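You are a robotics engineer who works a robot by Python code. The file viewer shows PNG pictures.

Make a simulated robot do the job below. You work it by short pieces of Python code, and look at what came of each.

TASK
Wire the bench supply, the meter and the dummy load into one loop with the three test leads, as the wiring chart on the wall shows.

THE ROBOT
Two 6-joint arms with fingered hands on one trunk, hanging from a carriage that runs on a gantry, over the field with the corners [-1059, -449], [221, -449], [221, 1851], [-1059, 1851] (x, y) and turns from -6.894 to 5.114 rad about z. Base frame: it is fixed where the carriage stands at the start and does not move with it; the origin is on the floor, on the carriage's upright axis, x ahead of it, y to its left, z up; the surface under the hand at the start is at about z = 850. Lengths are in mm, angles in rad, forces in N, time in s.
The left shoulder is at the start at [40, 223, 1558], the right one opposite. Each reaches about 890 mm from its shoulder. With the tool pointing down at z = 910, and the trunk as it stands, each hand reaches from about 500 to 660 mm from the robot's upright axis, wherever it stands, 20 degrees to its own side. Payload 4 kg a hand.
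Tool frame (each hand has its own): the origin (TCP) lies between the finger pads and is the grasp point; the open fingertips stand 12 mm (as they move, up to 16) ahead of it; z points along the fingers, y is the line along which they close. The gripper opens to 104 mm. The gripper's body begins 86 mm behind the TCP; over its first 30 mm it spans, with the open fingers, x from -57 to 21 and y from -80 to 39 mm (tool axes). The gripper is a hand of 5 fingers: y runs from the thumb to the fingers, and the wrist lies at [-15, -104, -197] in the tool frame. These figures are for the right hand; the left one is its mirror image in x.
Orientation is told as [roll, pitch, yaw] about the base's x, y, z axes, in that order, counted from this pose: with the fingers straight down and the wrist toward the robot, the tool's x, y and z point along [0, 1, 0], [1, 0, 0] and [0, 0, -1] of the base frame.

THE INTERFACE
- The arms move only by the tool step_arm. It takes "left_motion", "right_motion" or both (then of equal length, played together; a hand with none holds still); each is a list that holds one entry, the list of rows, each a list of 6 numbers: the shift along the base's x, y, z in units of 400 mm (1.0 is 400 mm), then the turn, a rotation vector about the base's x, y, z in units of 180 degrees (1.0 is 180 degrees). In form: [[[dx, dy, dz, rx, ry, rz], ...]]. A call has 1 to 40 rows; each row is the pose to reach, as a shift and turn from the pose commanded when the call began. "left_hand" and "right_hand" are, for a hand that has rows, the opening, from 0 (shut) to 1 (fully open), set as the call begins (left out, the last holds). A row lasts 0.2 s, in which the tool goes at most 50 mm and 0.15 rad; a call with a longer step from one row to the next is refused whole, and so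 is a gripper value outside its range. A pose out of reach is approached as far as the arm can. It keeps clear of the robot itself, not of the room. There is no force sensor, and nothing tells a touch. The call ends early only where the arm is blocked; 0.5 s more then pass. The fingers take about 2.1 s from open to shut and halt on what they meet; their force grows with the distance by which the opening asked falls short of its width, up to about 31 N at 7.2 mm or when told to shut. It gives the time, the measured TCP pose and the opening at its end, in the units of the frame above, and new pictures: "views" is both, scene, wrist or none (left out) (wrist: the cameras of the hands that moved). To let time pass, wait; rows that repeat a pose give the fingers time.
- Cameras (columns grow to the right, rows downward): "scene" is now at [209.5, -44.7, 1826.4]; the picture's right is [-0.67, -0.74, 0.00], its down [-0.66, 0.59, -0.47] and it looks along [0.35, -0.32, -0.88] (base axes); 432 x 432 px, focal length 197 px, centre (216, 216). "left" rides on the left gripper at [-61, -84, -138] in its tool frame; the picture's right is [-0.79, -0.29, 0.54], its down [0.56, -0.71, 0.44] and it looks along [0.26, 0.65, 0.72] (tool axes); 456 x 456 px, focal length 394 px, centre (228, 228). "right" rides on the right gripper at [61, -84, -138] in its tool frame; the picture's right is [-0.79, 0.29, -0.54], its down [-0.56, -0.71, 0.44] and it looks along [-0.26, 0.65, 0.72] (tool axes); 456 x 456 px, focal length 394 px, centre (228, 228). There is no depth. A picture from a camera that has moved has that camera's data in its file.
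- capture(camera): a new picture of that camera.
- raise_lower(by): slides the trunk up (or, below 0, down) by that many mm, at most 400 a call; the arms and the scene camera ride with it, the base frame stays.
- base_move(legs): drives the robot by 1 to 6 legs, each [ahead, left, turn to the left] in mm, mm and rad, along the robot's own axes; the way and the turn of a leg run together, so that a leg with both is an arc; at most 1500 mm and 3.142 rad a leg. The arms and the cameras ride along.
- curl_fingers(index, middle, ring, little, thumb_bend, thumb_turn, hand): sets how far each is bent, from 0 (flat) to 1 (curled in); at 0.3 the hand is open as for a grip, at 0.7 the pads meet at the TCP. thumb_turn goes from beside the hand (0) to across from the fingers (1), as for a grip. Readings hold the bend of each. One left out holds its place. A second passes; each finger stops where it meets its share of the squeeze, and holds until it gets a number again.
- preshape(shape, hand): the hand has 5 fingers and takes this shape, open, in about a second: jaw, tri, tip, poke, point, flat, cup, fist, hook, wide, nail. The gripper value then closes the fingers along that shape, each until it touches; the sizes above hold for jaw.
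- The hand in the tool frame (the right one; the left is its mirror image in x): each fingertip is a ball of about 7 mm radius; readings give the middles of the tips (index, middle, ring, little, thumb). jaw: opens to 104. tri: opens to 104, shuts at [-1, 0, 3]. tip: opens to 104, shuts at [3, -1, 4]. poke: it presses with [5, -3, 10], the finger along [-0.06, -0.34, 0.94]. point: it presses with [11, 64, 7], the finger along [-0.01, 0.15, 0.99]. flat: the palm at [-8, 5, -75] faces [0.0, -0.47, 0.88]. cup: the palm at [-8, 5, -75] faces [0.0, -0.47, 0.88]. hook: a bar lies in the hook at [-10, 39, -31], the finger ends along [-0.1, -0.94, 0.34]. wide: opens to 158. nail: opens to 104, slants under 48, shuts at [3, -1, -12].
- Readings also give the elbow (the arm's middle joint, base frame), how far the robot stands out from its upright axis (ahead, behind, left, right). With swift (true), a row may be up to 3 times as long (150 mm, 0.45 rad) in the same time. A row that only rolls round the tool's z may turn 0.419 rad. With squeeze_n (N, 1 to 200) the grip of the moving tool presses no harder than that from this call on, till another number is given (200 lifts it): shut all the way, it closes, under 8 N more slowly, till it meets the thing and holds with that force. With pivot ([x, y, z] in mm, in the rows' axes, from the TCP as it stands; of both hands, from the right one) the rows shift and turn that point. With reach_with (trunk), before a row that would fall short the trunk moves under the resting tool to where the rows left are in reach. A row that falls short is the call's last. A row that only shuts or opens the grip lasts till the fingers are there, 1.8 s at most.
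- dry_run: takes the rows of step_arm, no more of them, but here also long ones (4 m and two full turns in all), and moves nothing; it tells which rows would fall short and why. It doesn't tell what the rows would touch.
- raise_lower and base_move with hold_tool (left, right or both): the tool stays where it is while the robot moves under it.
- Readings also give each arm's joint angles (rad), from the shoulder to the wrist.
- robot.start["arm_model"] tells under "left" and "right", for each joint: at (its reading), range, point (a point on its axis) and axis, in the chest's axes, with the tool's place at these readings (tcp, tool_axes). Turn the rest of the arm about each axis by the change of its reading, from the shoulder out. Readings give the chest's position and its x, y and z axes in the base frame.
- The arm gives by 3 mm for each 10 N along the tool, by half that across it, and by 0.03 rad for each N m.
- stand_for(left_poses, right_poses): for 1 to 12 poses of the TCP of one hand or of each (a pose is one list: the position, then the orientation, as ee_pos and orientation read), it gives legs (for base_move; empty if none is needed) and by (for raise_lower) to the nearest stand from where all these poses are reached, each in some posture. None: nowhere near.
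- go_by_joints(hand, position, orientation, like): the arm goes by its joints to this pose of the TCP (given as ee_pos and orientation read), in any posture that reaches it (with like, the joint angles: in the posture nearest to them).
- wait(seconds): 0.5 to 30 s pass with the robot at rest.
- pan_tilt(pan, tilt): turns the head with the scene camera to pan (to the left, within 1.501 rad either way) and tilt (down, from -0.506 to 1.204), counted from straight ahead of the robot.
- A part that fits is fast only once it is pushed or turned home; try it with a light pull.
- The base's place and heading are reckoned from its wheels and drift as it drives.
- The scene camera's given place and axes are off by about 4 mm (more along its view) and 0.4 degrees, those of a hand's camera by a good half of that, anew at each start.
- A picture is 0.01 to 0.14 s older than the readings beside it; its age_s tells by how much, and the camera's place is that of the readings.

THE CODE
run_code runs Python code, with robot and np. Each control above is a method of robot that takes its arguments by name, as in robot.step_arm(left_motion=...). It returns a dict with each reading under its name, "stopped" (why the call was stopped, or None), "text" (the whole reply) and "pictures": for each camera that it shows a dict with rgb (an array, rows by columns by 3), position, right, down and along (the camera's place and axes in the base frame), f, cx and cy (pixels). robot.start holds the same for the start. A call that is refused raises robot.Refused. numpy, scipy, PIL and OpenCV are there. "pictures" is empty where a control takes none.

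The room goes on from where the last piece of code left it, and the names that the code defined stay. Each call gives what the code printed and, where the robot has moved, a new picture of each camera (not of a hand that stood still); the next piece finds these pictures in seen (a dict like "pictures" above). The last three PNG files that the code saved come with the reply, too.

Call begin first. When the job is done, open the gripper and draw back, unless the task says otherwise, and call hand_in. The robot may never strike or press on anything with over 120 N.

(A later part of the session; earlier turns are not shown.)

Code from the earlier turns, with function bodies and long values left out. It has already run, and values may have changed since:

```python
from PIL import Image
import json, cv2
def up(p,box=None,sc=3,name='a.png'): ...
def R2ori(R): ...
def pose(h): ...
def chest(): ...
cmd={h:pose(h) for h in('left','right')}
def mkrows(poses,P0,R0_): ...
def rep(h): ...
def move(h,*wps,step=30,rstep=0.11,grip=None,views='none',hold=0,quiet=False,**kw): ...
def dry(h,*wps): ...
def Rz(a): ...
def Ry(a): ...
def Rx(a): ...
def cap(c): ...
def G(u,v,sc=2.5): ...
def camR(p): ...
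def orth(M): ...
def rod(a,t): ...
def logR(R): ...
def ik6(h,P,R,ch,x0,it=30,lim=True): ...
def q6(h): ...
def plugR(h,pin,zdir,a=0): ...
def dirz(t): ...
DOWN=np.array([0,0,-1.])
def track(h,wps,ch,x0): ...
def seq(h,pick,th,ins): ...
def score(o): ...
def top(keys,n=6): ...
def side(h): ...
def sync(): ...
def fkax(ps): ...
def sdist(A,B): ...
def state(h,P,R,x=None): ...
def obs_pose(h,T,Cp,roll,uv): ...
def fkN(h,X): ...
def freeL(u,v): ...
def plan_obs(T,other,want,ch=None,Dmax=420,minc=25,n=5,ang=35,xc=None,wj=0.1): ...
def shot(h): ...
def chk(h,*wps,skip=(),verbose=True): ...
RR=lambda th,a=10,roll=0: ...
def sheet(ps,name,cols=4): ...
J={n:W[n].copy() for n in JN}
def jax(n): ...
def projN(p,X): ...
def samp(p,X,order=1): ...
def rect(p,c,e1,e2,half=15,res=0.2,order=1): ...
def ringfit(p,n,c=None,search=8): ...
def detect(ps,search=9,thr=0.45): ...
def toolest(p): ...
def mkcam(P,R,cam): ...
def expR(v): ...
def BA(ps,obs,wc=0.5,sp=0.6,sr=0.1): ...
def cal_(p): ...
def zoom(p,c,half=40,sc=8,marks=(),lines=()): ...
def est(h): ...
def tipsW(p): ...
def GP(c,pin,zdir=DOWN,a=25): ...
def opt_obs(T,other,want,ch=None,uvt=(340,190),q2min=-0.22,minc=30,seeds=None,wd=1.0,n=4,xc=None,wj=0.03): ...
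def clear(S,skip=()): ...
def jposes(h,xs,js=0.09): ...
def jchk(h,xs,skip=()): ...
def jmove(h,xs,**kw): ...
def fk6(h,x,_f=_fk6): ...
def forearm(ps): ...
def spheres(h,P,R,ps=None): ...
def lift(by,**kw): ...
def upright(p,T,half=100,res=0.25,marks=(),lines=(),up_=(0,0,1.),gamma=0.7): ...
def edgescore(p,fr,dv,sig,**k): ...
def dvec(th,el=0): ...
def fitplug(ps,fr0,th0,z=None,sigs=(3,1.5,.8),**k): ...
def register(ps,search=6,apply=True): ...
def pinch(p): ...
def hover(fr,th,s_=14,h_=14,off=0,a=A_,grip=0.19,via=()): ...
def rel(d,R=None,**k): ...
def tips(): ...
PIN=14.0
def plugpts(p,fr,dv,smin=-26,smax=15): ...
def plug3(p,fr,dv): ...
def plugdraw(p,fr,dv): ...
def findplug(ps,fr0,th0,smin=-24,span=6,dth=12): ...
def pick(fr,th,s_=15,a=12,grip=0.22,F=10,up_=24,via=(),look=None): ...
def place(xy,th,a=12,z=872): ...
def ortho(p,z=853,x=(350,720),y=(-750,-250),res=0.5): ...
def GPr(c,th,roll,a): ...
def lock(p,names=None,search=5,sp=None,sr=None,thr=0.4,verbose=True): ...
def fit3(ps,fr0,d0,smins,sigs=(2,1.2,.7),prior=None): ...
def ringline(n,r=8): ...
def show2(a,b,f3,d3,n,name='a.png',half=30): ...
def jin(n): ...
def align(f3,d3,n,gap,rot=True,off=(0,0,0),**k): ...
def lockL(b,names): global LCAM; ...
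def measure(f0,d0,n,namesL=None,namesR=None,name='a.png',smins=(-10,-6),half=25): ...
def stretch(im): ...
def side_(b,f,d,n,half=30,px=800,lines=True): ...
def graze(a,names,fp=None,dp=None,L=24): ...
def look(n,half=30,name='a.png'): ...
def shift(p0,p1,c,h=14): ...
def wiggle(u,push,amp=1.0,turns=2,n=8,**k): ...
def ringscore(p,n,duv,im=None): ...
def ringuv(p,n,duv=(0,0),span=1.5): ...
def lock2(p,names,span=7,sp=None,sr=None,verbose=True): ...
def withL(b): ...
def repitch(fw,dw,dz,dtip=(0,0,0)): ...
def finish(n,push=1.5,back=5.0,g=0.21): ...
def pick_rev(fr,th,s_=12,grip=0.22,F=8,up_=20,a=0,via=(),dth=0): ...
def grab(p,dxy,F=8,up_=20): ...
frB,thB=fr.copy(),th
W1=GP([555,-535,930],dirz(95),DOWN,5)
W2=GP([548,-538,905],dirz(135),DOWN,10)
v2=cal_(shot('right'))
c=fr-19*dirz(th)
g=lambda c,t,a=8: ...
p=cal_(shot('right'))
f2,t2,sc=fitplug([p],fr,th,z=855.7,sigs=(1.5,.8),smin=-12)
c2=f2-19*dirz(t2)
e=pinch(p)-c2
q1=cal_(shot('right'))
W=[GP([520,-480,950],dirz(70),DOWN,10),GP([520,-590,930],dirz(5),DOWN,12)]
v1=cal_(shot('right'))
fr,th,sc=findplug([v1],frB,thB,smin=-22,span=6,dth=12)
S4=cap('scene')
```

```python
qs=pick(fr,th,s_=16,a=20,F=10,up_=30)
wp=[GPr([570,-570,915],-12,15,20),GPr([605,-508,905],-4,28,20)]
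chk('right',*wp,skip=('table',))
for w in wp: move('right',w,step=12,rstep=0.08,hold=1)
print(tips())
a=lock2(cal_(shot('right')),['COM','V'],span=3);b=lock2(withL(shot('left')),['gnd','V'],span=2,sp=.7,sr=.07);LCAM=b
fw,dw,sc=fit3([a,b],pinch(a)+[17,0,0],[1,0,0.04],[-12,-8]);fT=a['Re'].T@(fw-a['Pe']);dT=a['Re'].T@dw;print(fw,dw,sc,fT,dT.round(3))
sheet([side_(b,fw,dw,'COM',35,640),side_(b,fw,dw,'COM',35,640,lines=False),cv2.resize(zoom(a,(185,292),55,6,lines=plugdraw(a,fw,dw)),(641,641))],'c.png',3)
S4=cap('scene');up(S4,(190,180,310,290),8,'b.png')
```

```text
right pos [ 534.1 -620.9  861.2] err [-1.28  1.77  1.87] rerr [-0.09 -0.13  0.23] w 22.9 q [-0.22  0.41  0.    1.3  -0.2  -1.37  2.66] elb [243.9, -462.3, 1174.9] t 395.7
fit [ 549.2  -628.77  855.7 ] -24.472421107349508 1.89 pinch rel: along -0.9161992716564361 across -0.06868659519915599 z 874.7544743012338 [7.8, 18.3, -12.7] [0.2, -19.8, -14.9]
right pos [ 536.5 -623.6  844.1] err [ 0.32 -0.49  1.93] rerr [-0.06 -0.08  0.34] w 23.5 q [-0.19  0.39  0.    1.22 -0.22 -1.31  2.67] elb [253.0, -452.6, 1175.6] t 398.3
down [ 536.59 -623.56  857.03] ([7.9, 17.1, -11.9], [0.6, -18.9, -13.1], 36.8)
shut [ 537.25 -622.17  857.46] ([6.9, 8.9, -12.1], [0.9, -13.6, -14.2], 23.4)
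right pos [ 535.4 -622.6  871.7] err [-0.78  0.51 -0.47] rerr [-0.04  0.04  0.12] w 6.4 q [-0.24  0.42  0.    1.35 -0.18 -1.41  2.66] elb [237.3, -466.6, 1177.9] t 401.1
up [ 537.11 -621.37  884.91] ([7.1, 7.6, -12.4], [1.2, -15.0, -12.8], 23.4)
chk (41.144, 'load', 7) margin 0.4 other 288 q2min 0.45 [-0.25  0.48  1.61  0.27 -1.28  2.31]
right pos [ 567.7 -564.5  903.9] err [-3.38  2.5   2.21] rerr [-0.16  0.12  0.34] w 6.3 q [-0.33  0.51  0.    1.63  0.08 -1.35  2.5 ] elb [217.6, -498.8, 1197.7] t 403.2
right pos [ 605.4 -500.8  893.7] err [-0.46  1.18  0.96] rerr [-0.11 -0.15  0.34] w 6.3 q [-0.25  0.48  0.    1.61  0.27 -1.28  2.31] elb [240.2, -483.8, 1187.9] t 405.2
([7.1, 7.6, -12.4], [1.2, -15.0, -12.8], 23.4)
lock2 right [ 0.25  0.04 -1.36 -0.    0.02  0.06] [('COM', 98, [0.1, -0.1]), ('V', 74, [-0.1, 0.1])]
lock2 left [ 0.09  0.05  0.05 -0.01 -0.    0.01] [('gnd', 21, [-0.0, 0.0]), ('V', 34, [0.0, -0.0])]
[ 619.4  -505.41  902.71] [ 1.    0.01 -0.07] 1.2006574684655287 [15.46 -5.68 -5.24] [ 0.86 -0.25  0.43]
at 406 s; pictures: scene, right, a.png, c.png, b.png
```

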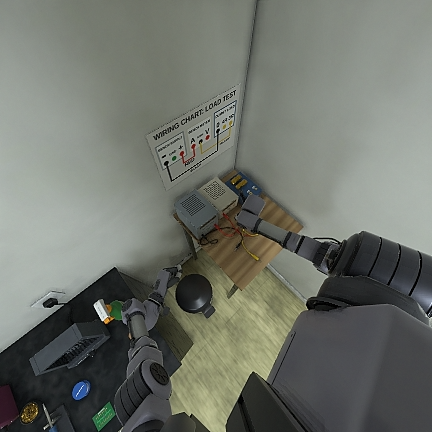

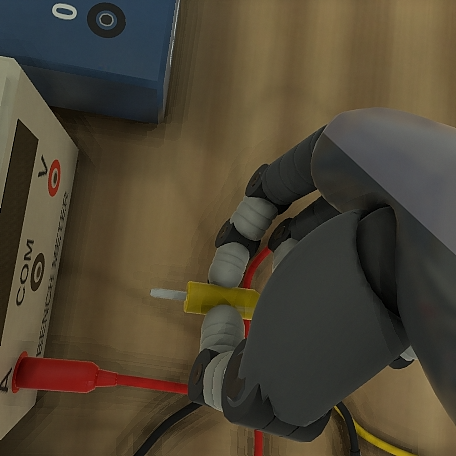

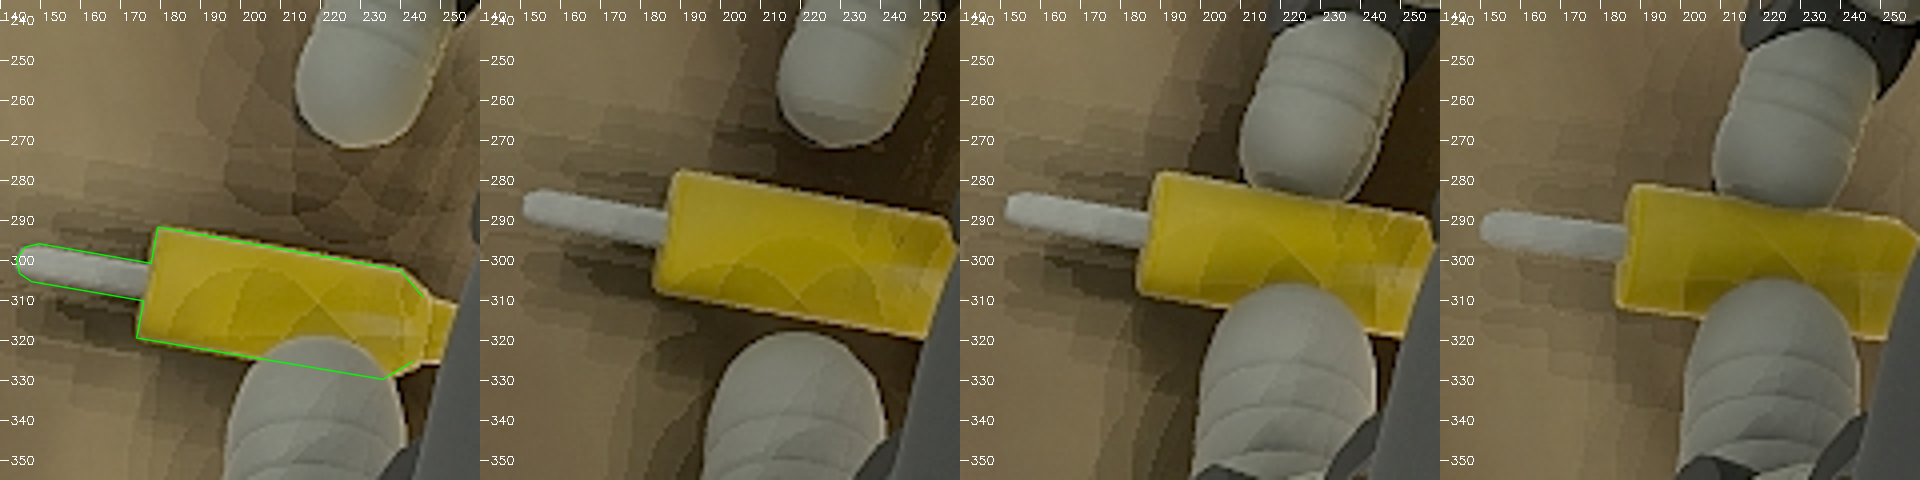

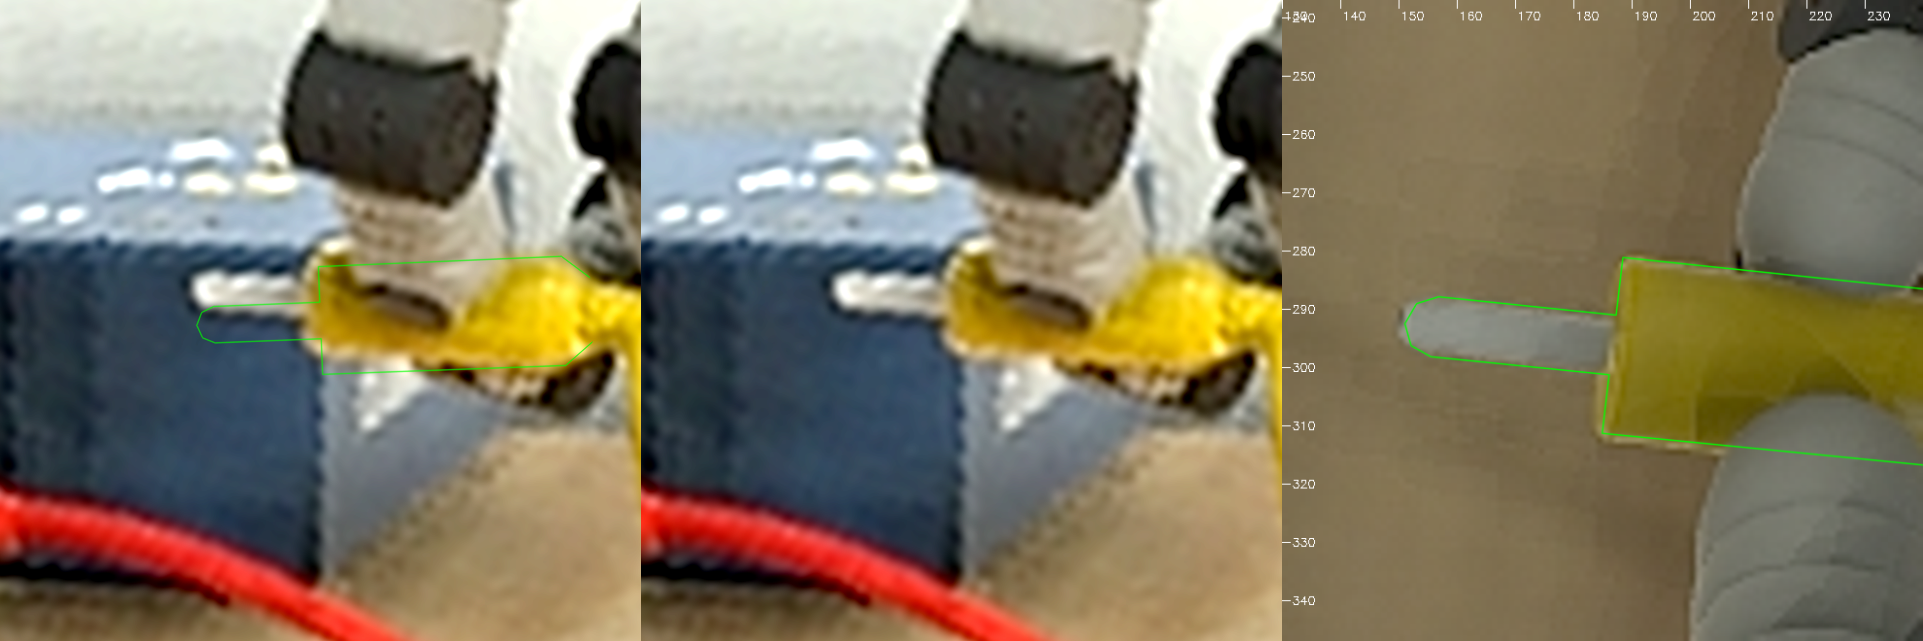

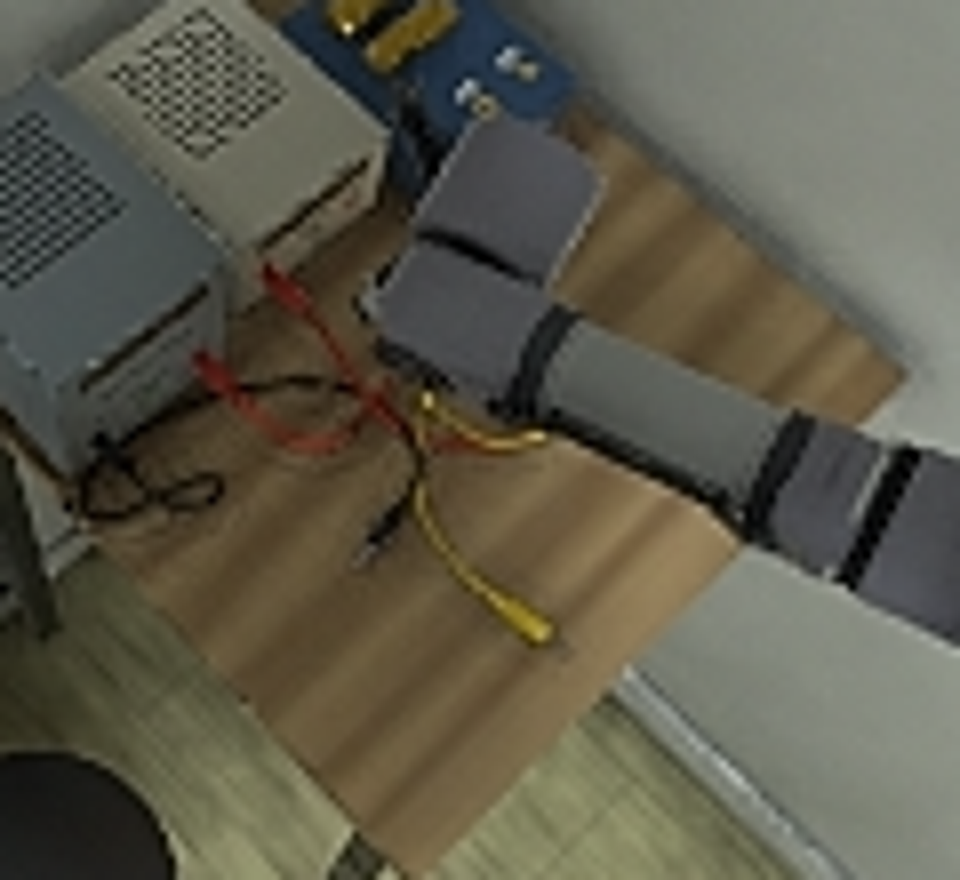

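```python
fw,dw=repitch(fw,dw,[0,0,0.105],[0.3,0.2,3.8]);fT=a['Re'].T@(fw-a['Pe']);dT=a['Re'].T@dw;print(fT,dT)
sheet([side_(b,fw,dw,'COM',35,640),cv2.resize(zoom(a,(185,292),55,6,lines=plugdraw(a,fw,dw)),(641,641))],'c.png',2)
n='COM';u=jin(n);align(fw,dw,n,18)
a,b=look(n,30);Image.fromarray(graze(a,['COM','V'])).save('b.png')
al=lock2(a,['COM','V'],span=3);print(al['Pe']+al['Re']@(fT+PIN*dT)-J[n])
```

```text
[16.05 -7.12 -7.01] [ 0.89 -0.31  0.35]
right pos [ 633.5 -502.6  874.9] err [-0.62  1.43 -0.11] rerr [-0.27 -0.13  0.2 ] w 6.3 q [-0.11  0.43  0.    1.44  0.25 -1.28  2.24] elb [280.2, -460.5, 1178.0] t 407.2
pred tip-jack [-18.83  -0.11   0.34] [ 1. -0.  0.] ([7.1, 7.6, -12.4], [1.2, -15.0, -12.8], 23.4)
lock2 right [-0.38 -0.09  0.4  -0.   -0.01 -0.03] [('COM', 56, [-0.0, 0.0]), ('V', 48, [0.1, -0.0])]
[-19.21  -0.22   0.74]
at 407 s; pictures: scene, right, c.png, a.png, b.png
```

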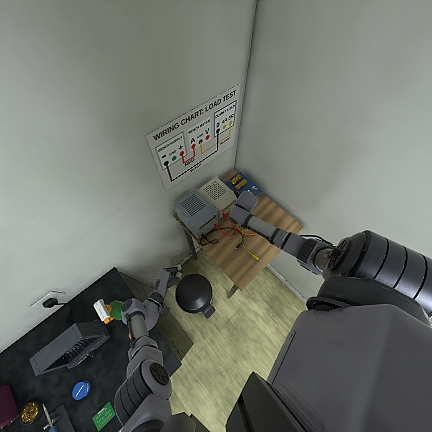

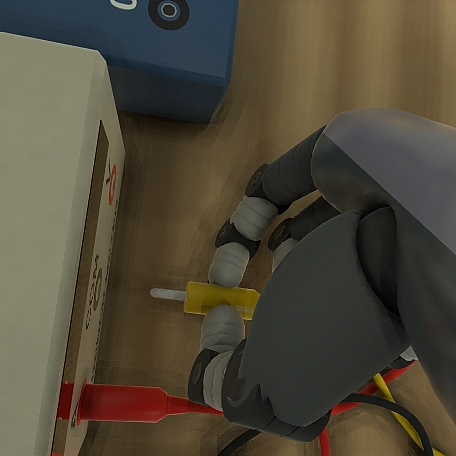

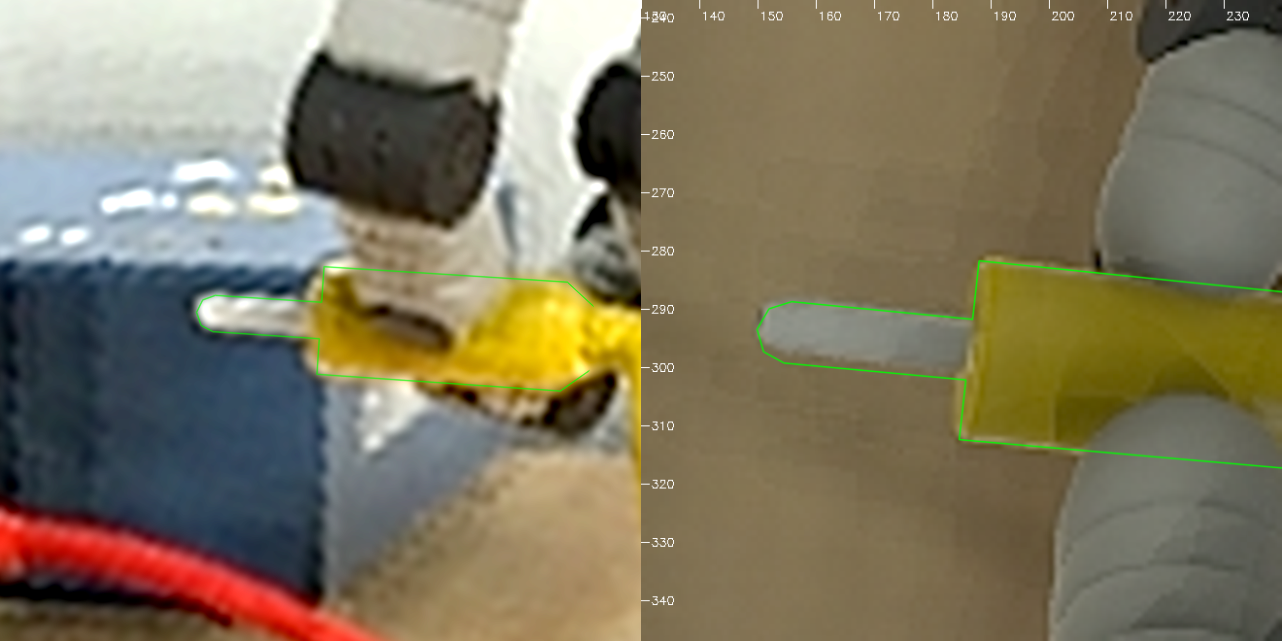

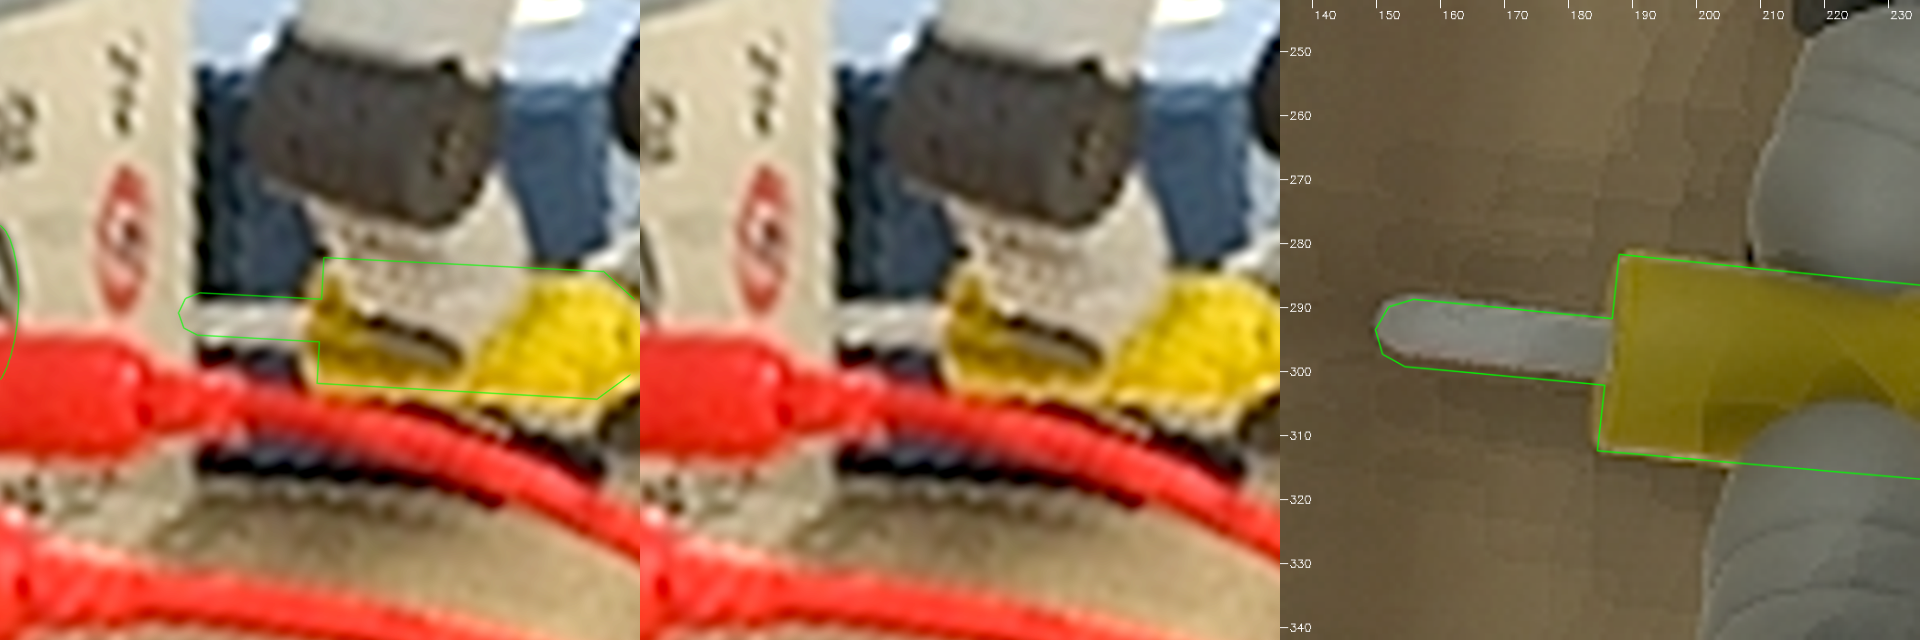

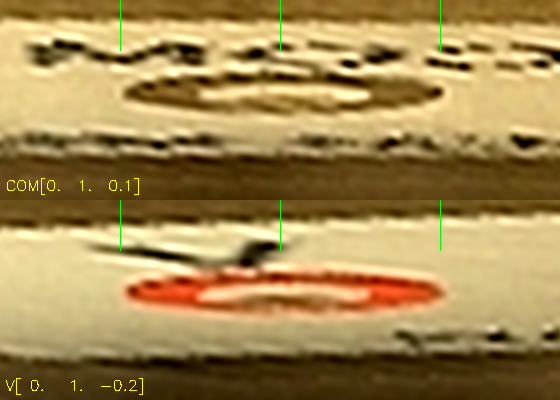

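```python
rel(u*14+[0,0.5,0.25],step=4,hold=2)
a,b=look(n,22);Image.fromarray(graze(a,['COM','V'])).save('b.png')
```

```text
right pos [ 647.1 -501.1  876.1] err [-1.02  2.45  0.84] rerr [-0.27 -0.13  0.2 ] w 6.3 q [-0.06  0.42  0.    1.4   0.24 -1.28  2.22] elb [288.9, -458.6, 1175.9] t 408.5
pred tip-jack [-4.57  0.95  1.15] [ 1.   -0.01  0.  ] ([7.1, 7.6, -12.4], [1.2, -15.0, -12.8], 23.4)
at 409 s; pictures: scene, right, a.png, b.png
```

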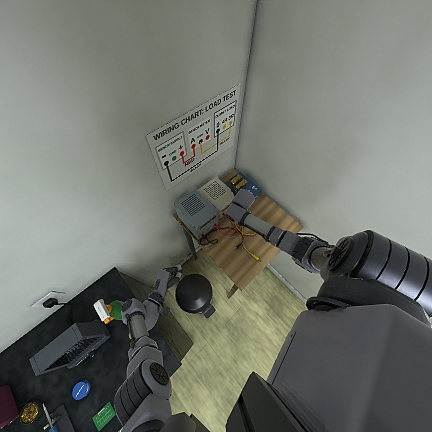

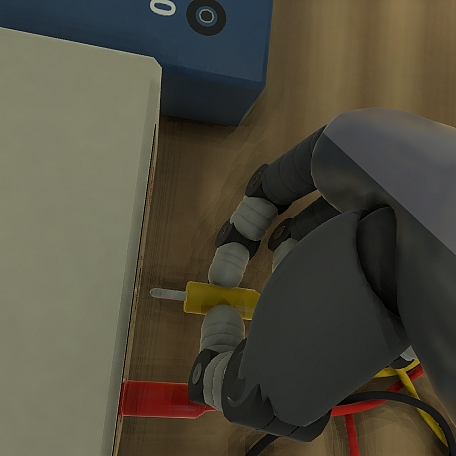

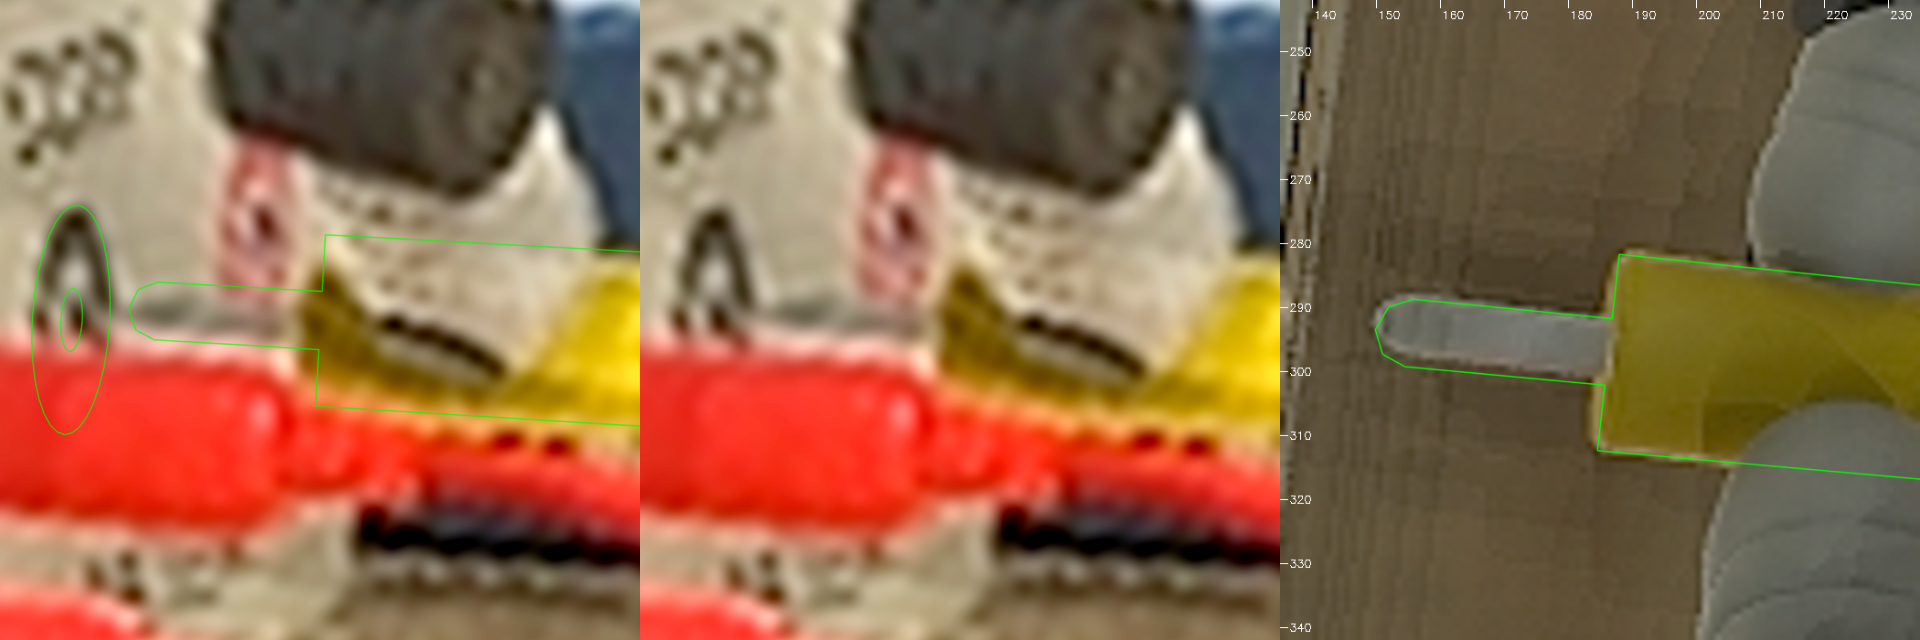

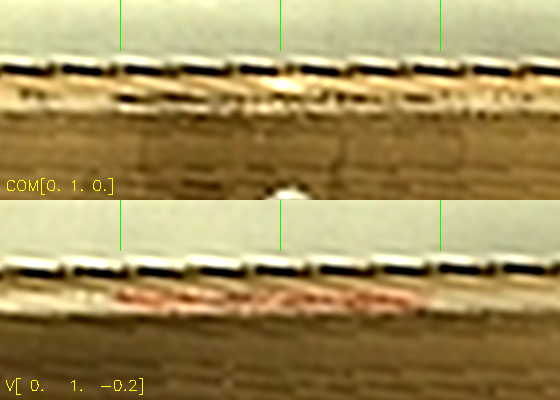

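```python
rel(u*2.5+[0,-0.7,-0.9],step=2,hold=2,quiet=True);a,b=look(n,22,'b.png')
rel(u*7.5,step=1.5,hold=2)
a,b=look(n,22)
```

```text
pred tip-jack [-1.98 -0.75 -0.06] [ 1.   -0.01  0.  ] ([7.1, 7.6, -12.4], [1.2, -15.0, -12.8], 23.4)
right pos [ 657.8 -502.6  875.4] err [-0.32  1.66  1.04] rerr [-0.36 -0.2   0.14] w 6.3 q [-0.02  0.41  0.    1.35  0.23 -1.28  2.21] elb [301.0, -451.8, 1177.4] t 411.5
pred tip-jack [ 5.41 -0.59  0.04] [ 1.   -0.01  0.  ] ([7.0, 7.1, -11.8], [-0.6, -12.9, -12.8], 21.4)
at 411 s; pictures: scene, right, b.png, a.png
```

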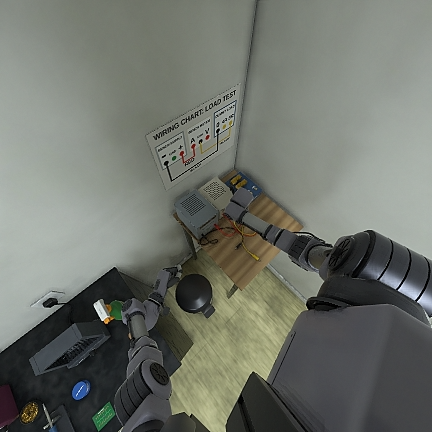

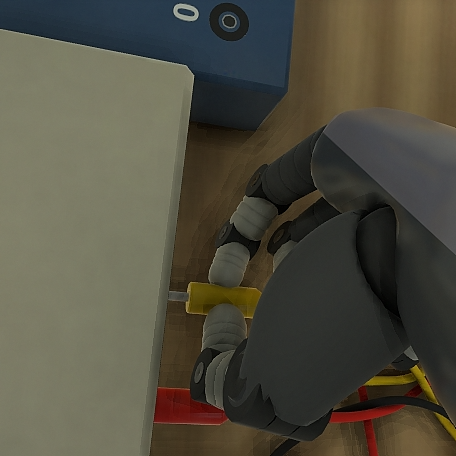

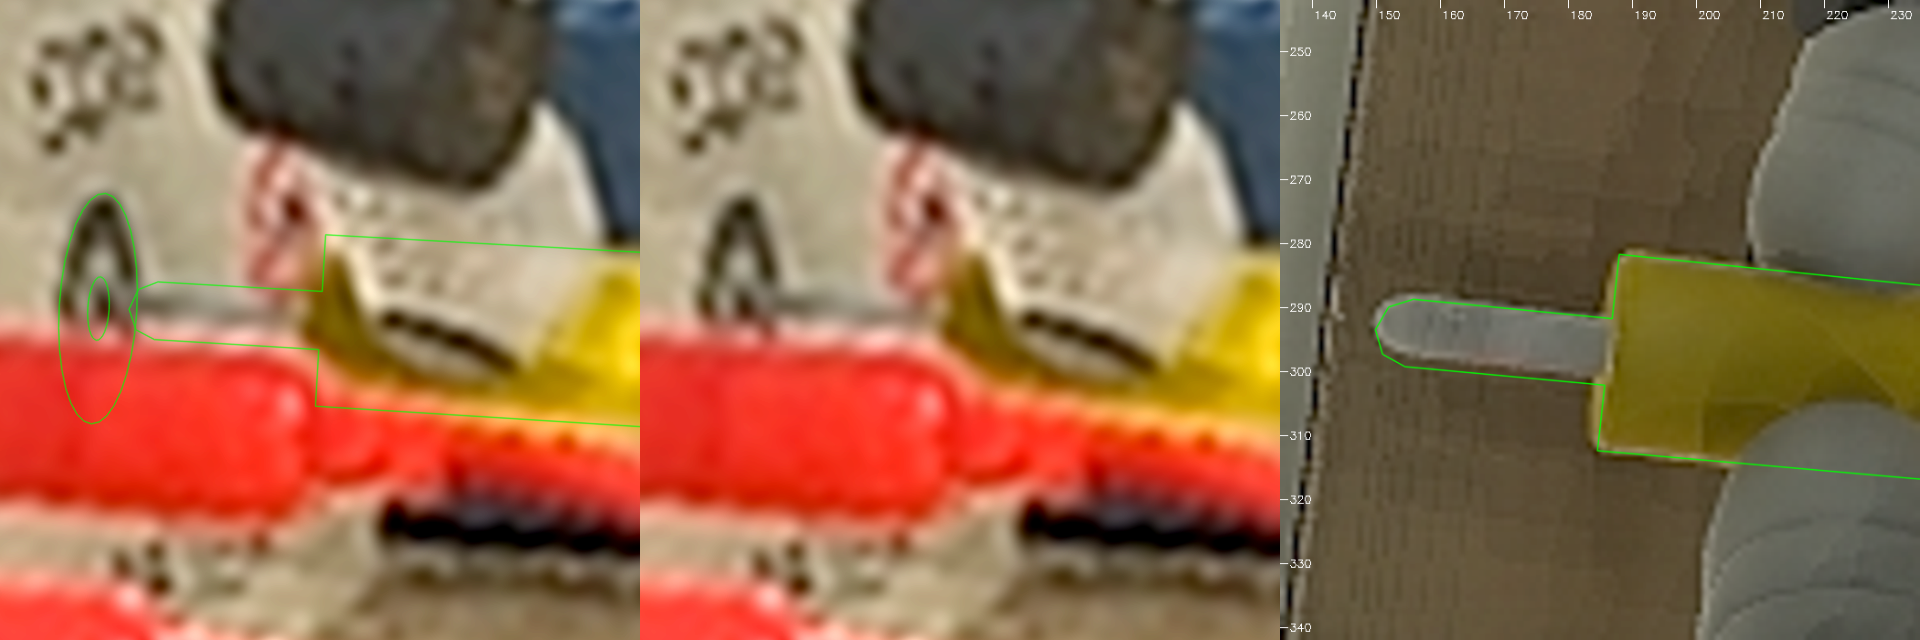

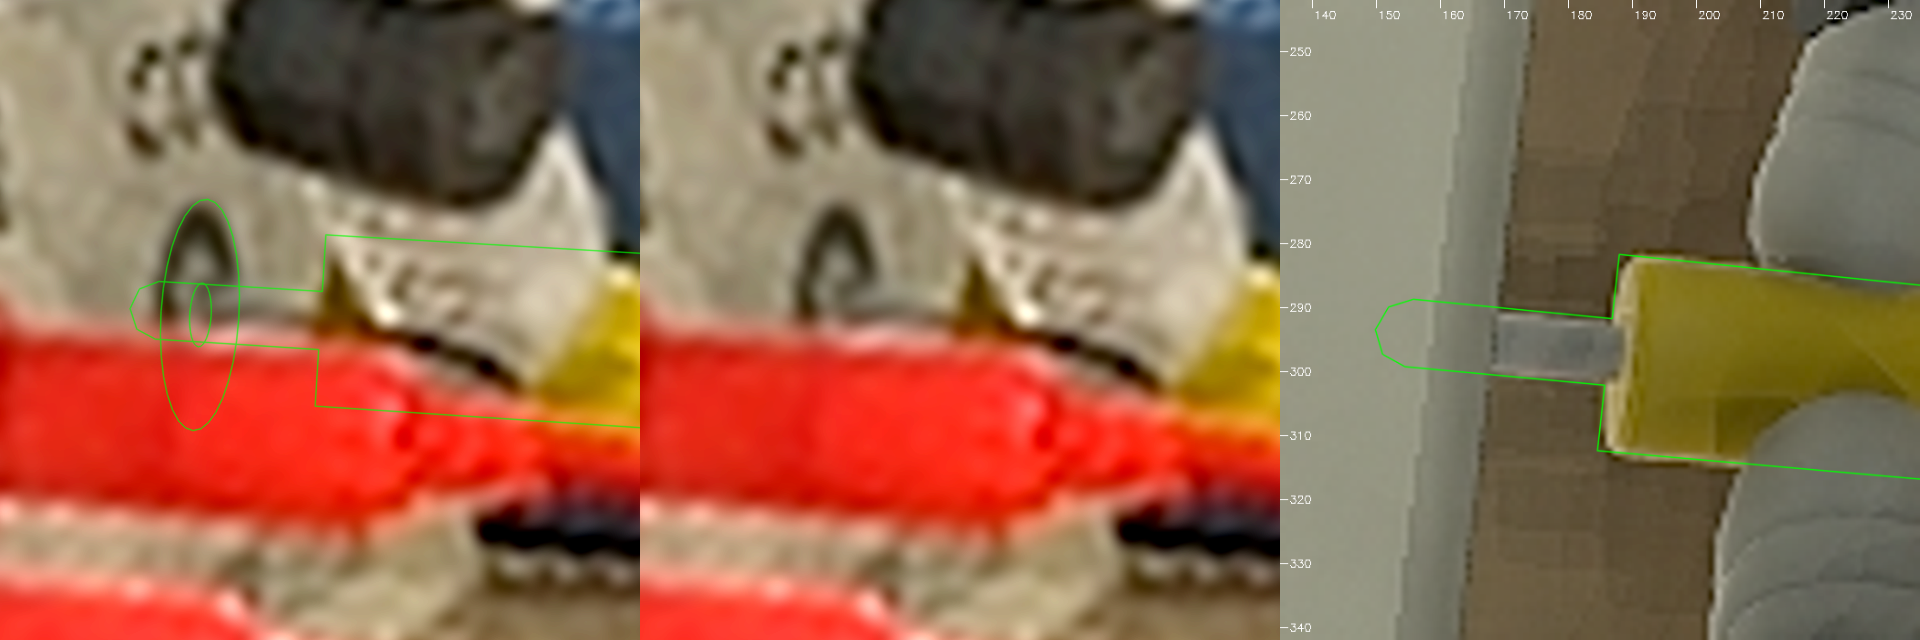

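```python
rel([0,0.6,0],grip=0,squeeze_n=14,hold=0,quiet=True)
wiggle(u,6,0.9,turns=2)
a,b=look(n,22,'b.png')
wiggle(u,7,1.0,turns=3)
a,b=look(n,22)
```

```text
right pos [ 661.3 -502.7  874.6] err [-2.82  0.96  0.24] rerr [-0.36 -0.04  0.11] w 6.1 q [-0.01  0.41  0.    1.33  0.23 -1.28  2.2 ] elb [308.6, -448.5, 1177.5] t 416.1
pred tip-jack [10.08  0.57 -0.29] [ 1.   -0.01 -0.  ] ([6.9, 7.3, -13.0], [0.2, -12.0, -13.9], 20.4)
right pos [ 665.7 -503.2  874.4] err [-5.42  0.47  0.04] rerr [-0.36 -0.04  0.11] w 5.0 q [ 0.01  0.41  0.    1.31  0.23 -1.28  2.2 ] elb [313.3, -445.1, 1177.5] t 421.6
pred tip-jack [14.77 -0.77 -0.03] [ 1.   -0.01 -0.  ] ([6.7, 7.0, -12.4], [0.1, -12.3, -12.8], 20.4)
at 422 s; pictures: scene, right, b.png, a.png
```

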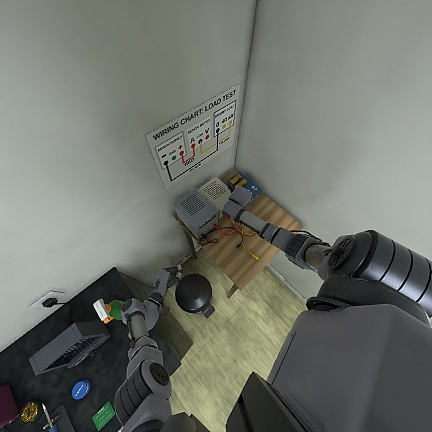

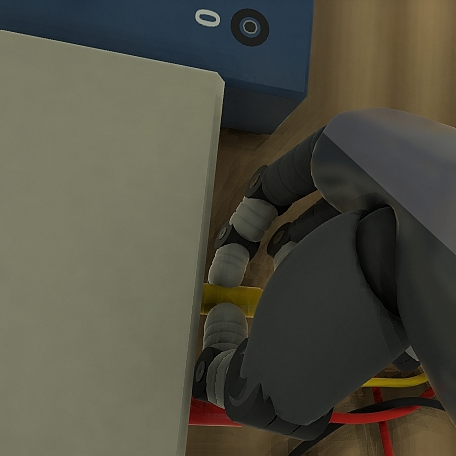

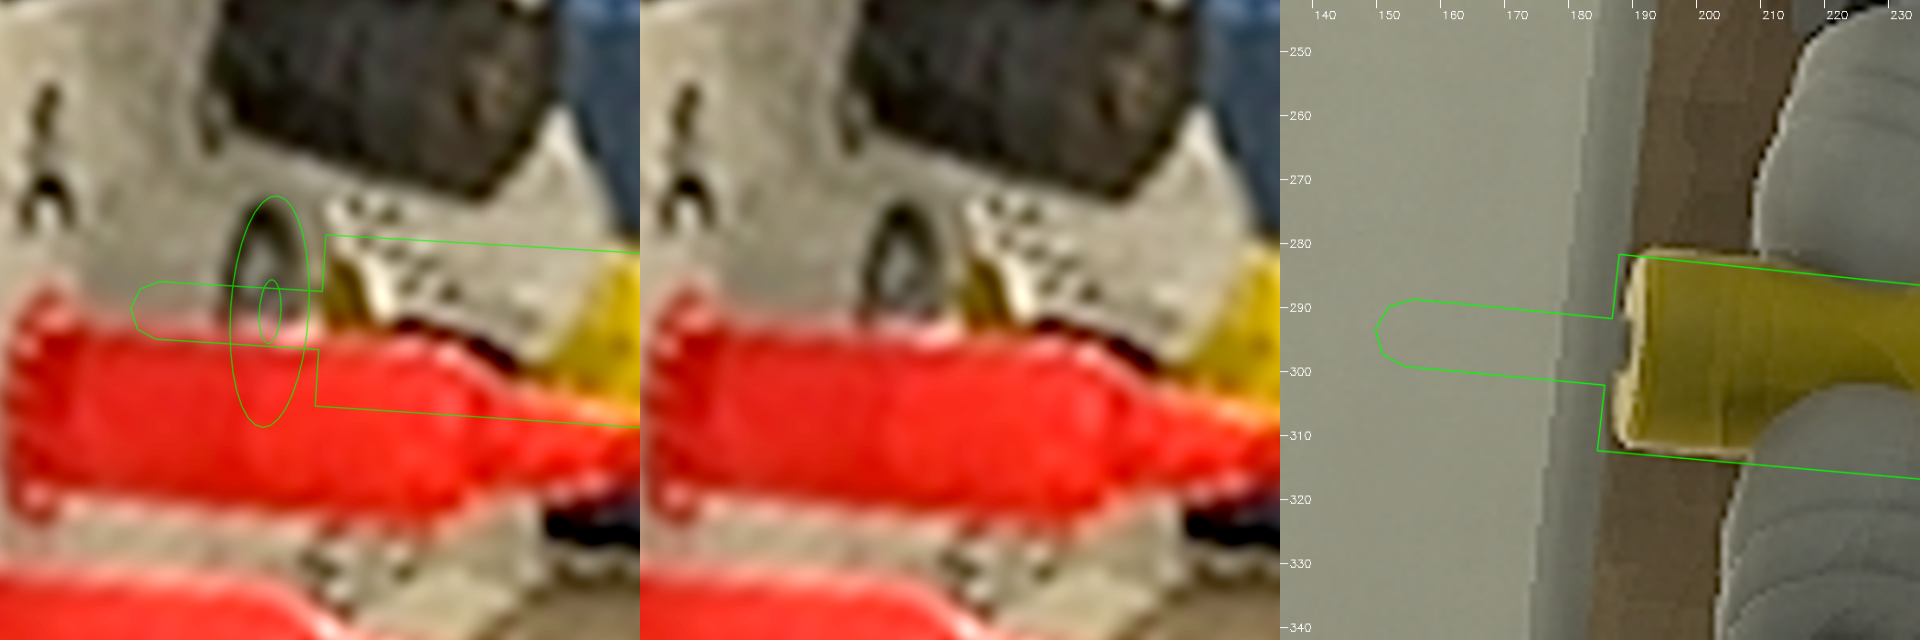

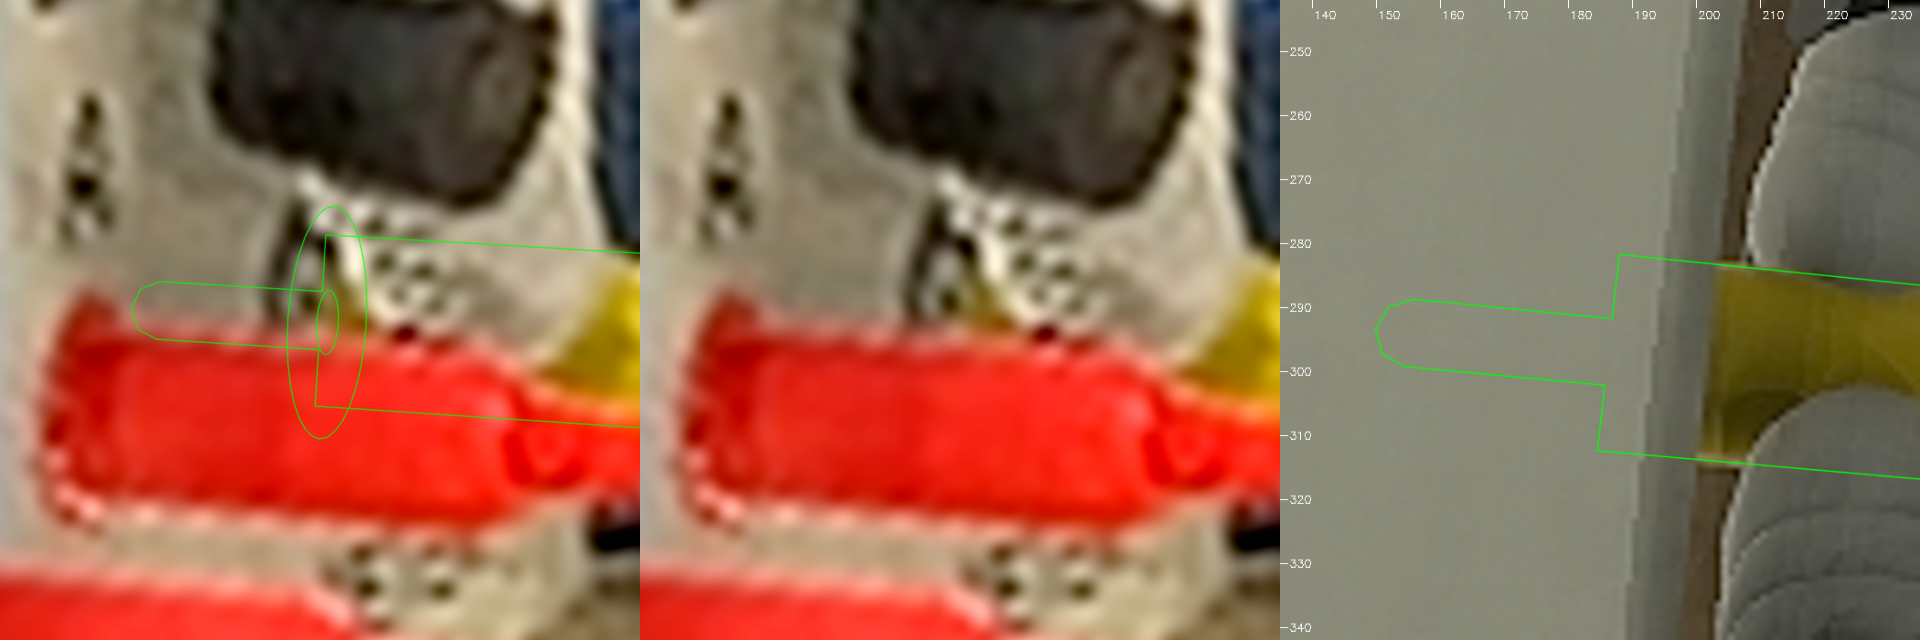

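```python
rel(-u*4,step=1.5,hold=1,quiet=True);rel([0,0,0],grip=0.17,hold=2,quiet=True)
rel(-u*6,step=3,hold=1);a,b=look(n,22,'b.png')
rel([0,0,0],grip=0,squeeze_n=6,hold=1,quiet=True);rel([0,0,0],grip=0,squeeze_n=14,hold=1,quiet=True);print(tips())
wiggle(u,7.5,1.0,turns=3)
a,b=look(n,22)
```

```text
right pos [ 658.9 -502.3  874.5] err [-2.22  1.36  0.14] rerr [-0.31 -0.22  0.2 ] w 17.5 q [-0.01  0.41  0.    1.34  0.23 -1.28  2.21] elb [307.0, -447.8, 1174.6] t 425.0
pred tip-jack [7.75 0.3  0.11] [ 1. -0.  0.] ([7.2, 14.4, -11.8], [-0.3, -17.7, -12.9], 33.0)
([7.6, 8.3, -11.4], [-0.6, -11.7, -11.9], 21.6)
right pos [ 663.3 -503.   874.4] err [-5.32  0.67  0.04] rerr [-0.33  0.05  0.06] w 5.4 q [ 0.    0.41  0.    1.32  0.23 -1.28  2.2 ] elb [311.0, -451.0, 1176.8] t 433.2
pred tip-jack [12.23 -0.12 -0.31] [ 1.   -0.01 -0.  ] ([6.9, 6.6, -11.7], [-0.9, -10.9, -13.9], 19.3)
at 433 s; pictures: scene, b.png, a.png
```

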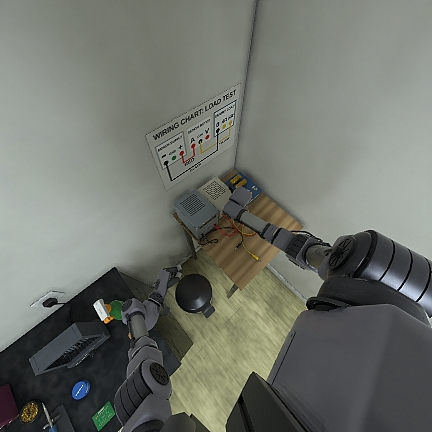

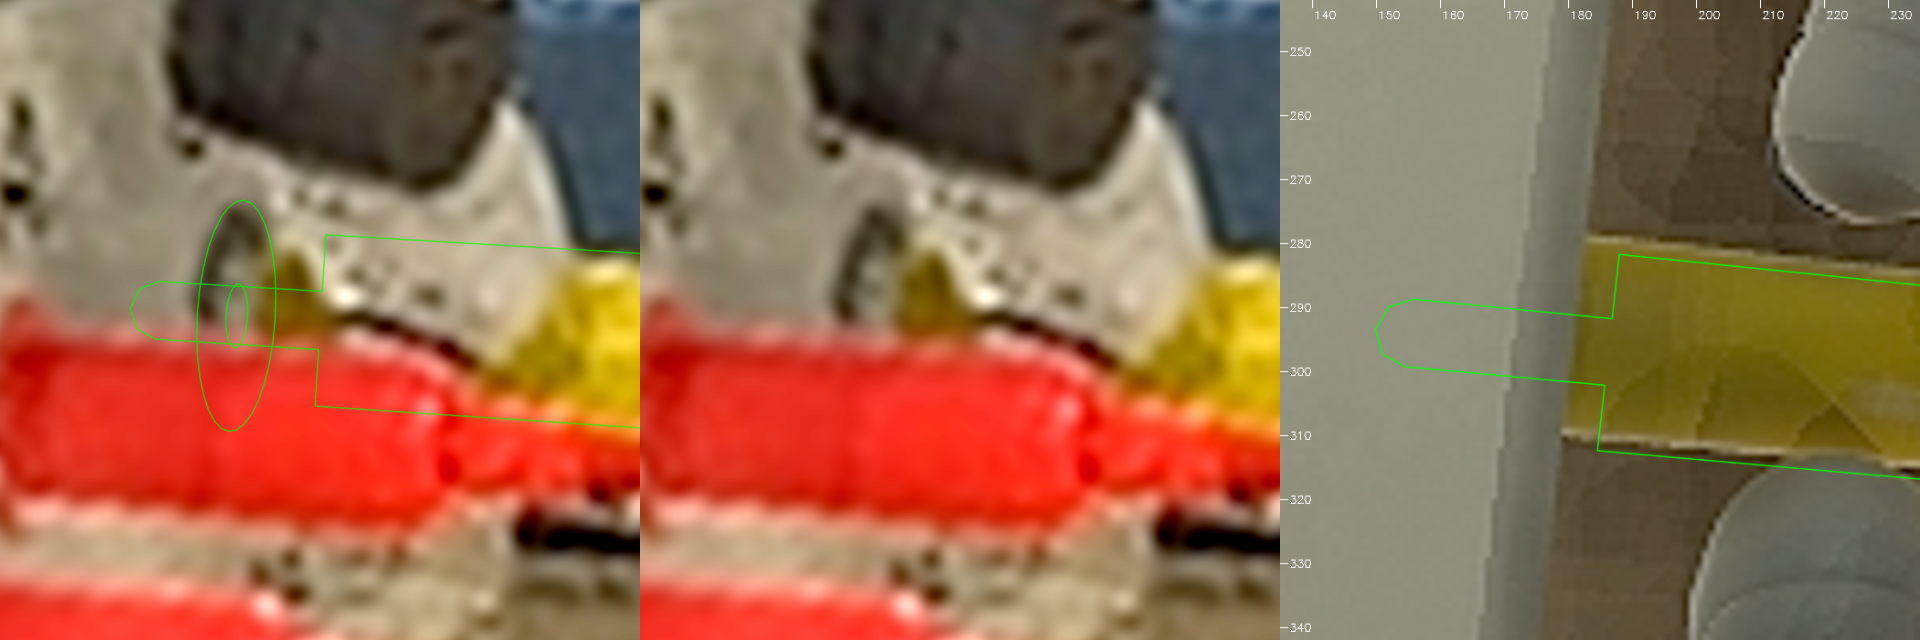

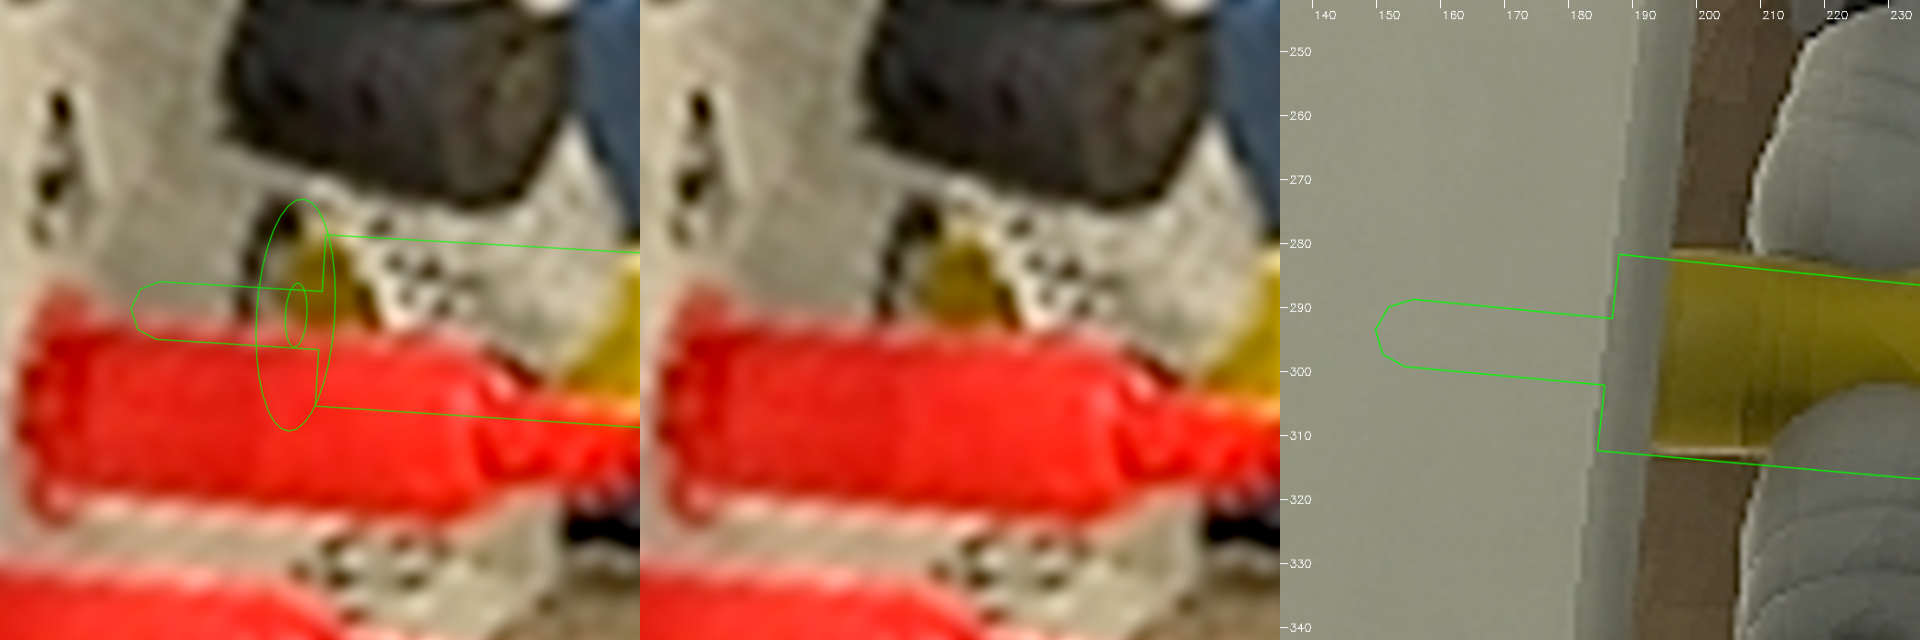

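```python
import inspect
print(n,u,cmd['right'][0],pose('right')[0])
```

```text
COM [ 1. -0.  0.] [ 668.62 -503.67  874.36] [ 663.3 -503.   874.4]
at 433 s; pictures: none, as the robot has not moved
```

```python
wiggle(u,3,1.0,turns=2);a,b=look(n,22)
```

```text
right pos [ 666.5 -501.3  873.3] err [-5.12  2.37 -1.06] rerr [-0.33  0.05  0.06] w 6.1 q [ 0.01  0.41  0.    1.31  0.23 -1.28  2.2 ] elb [313.2, -444.3, 1177.2] t 437.1
pred tip-jack [15.35  0.43 -1.13] [ 1.   -0.01 -0.  ] ([6.9, 6.6, -11.7], [-0.2, -11.4, -14.1], 19.5)
at 437 s; pictures: scene, a.png
```

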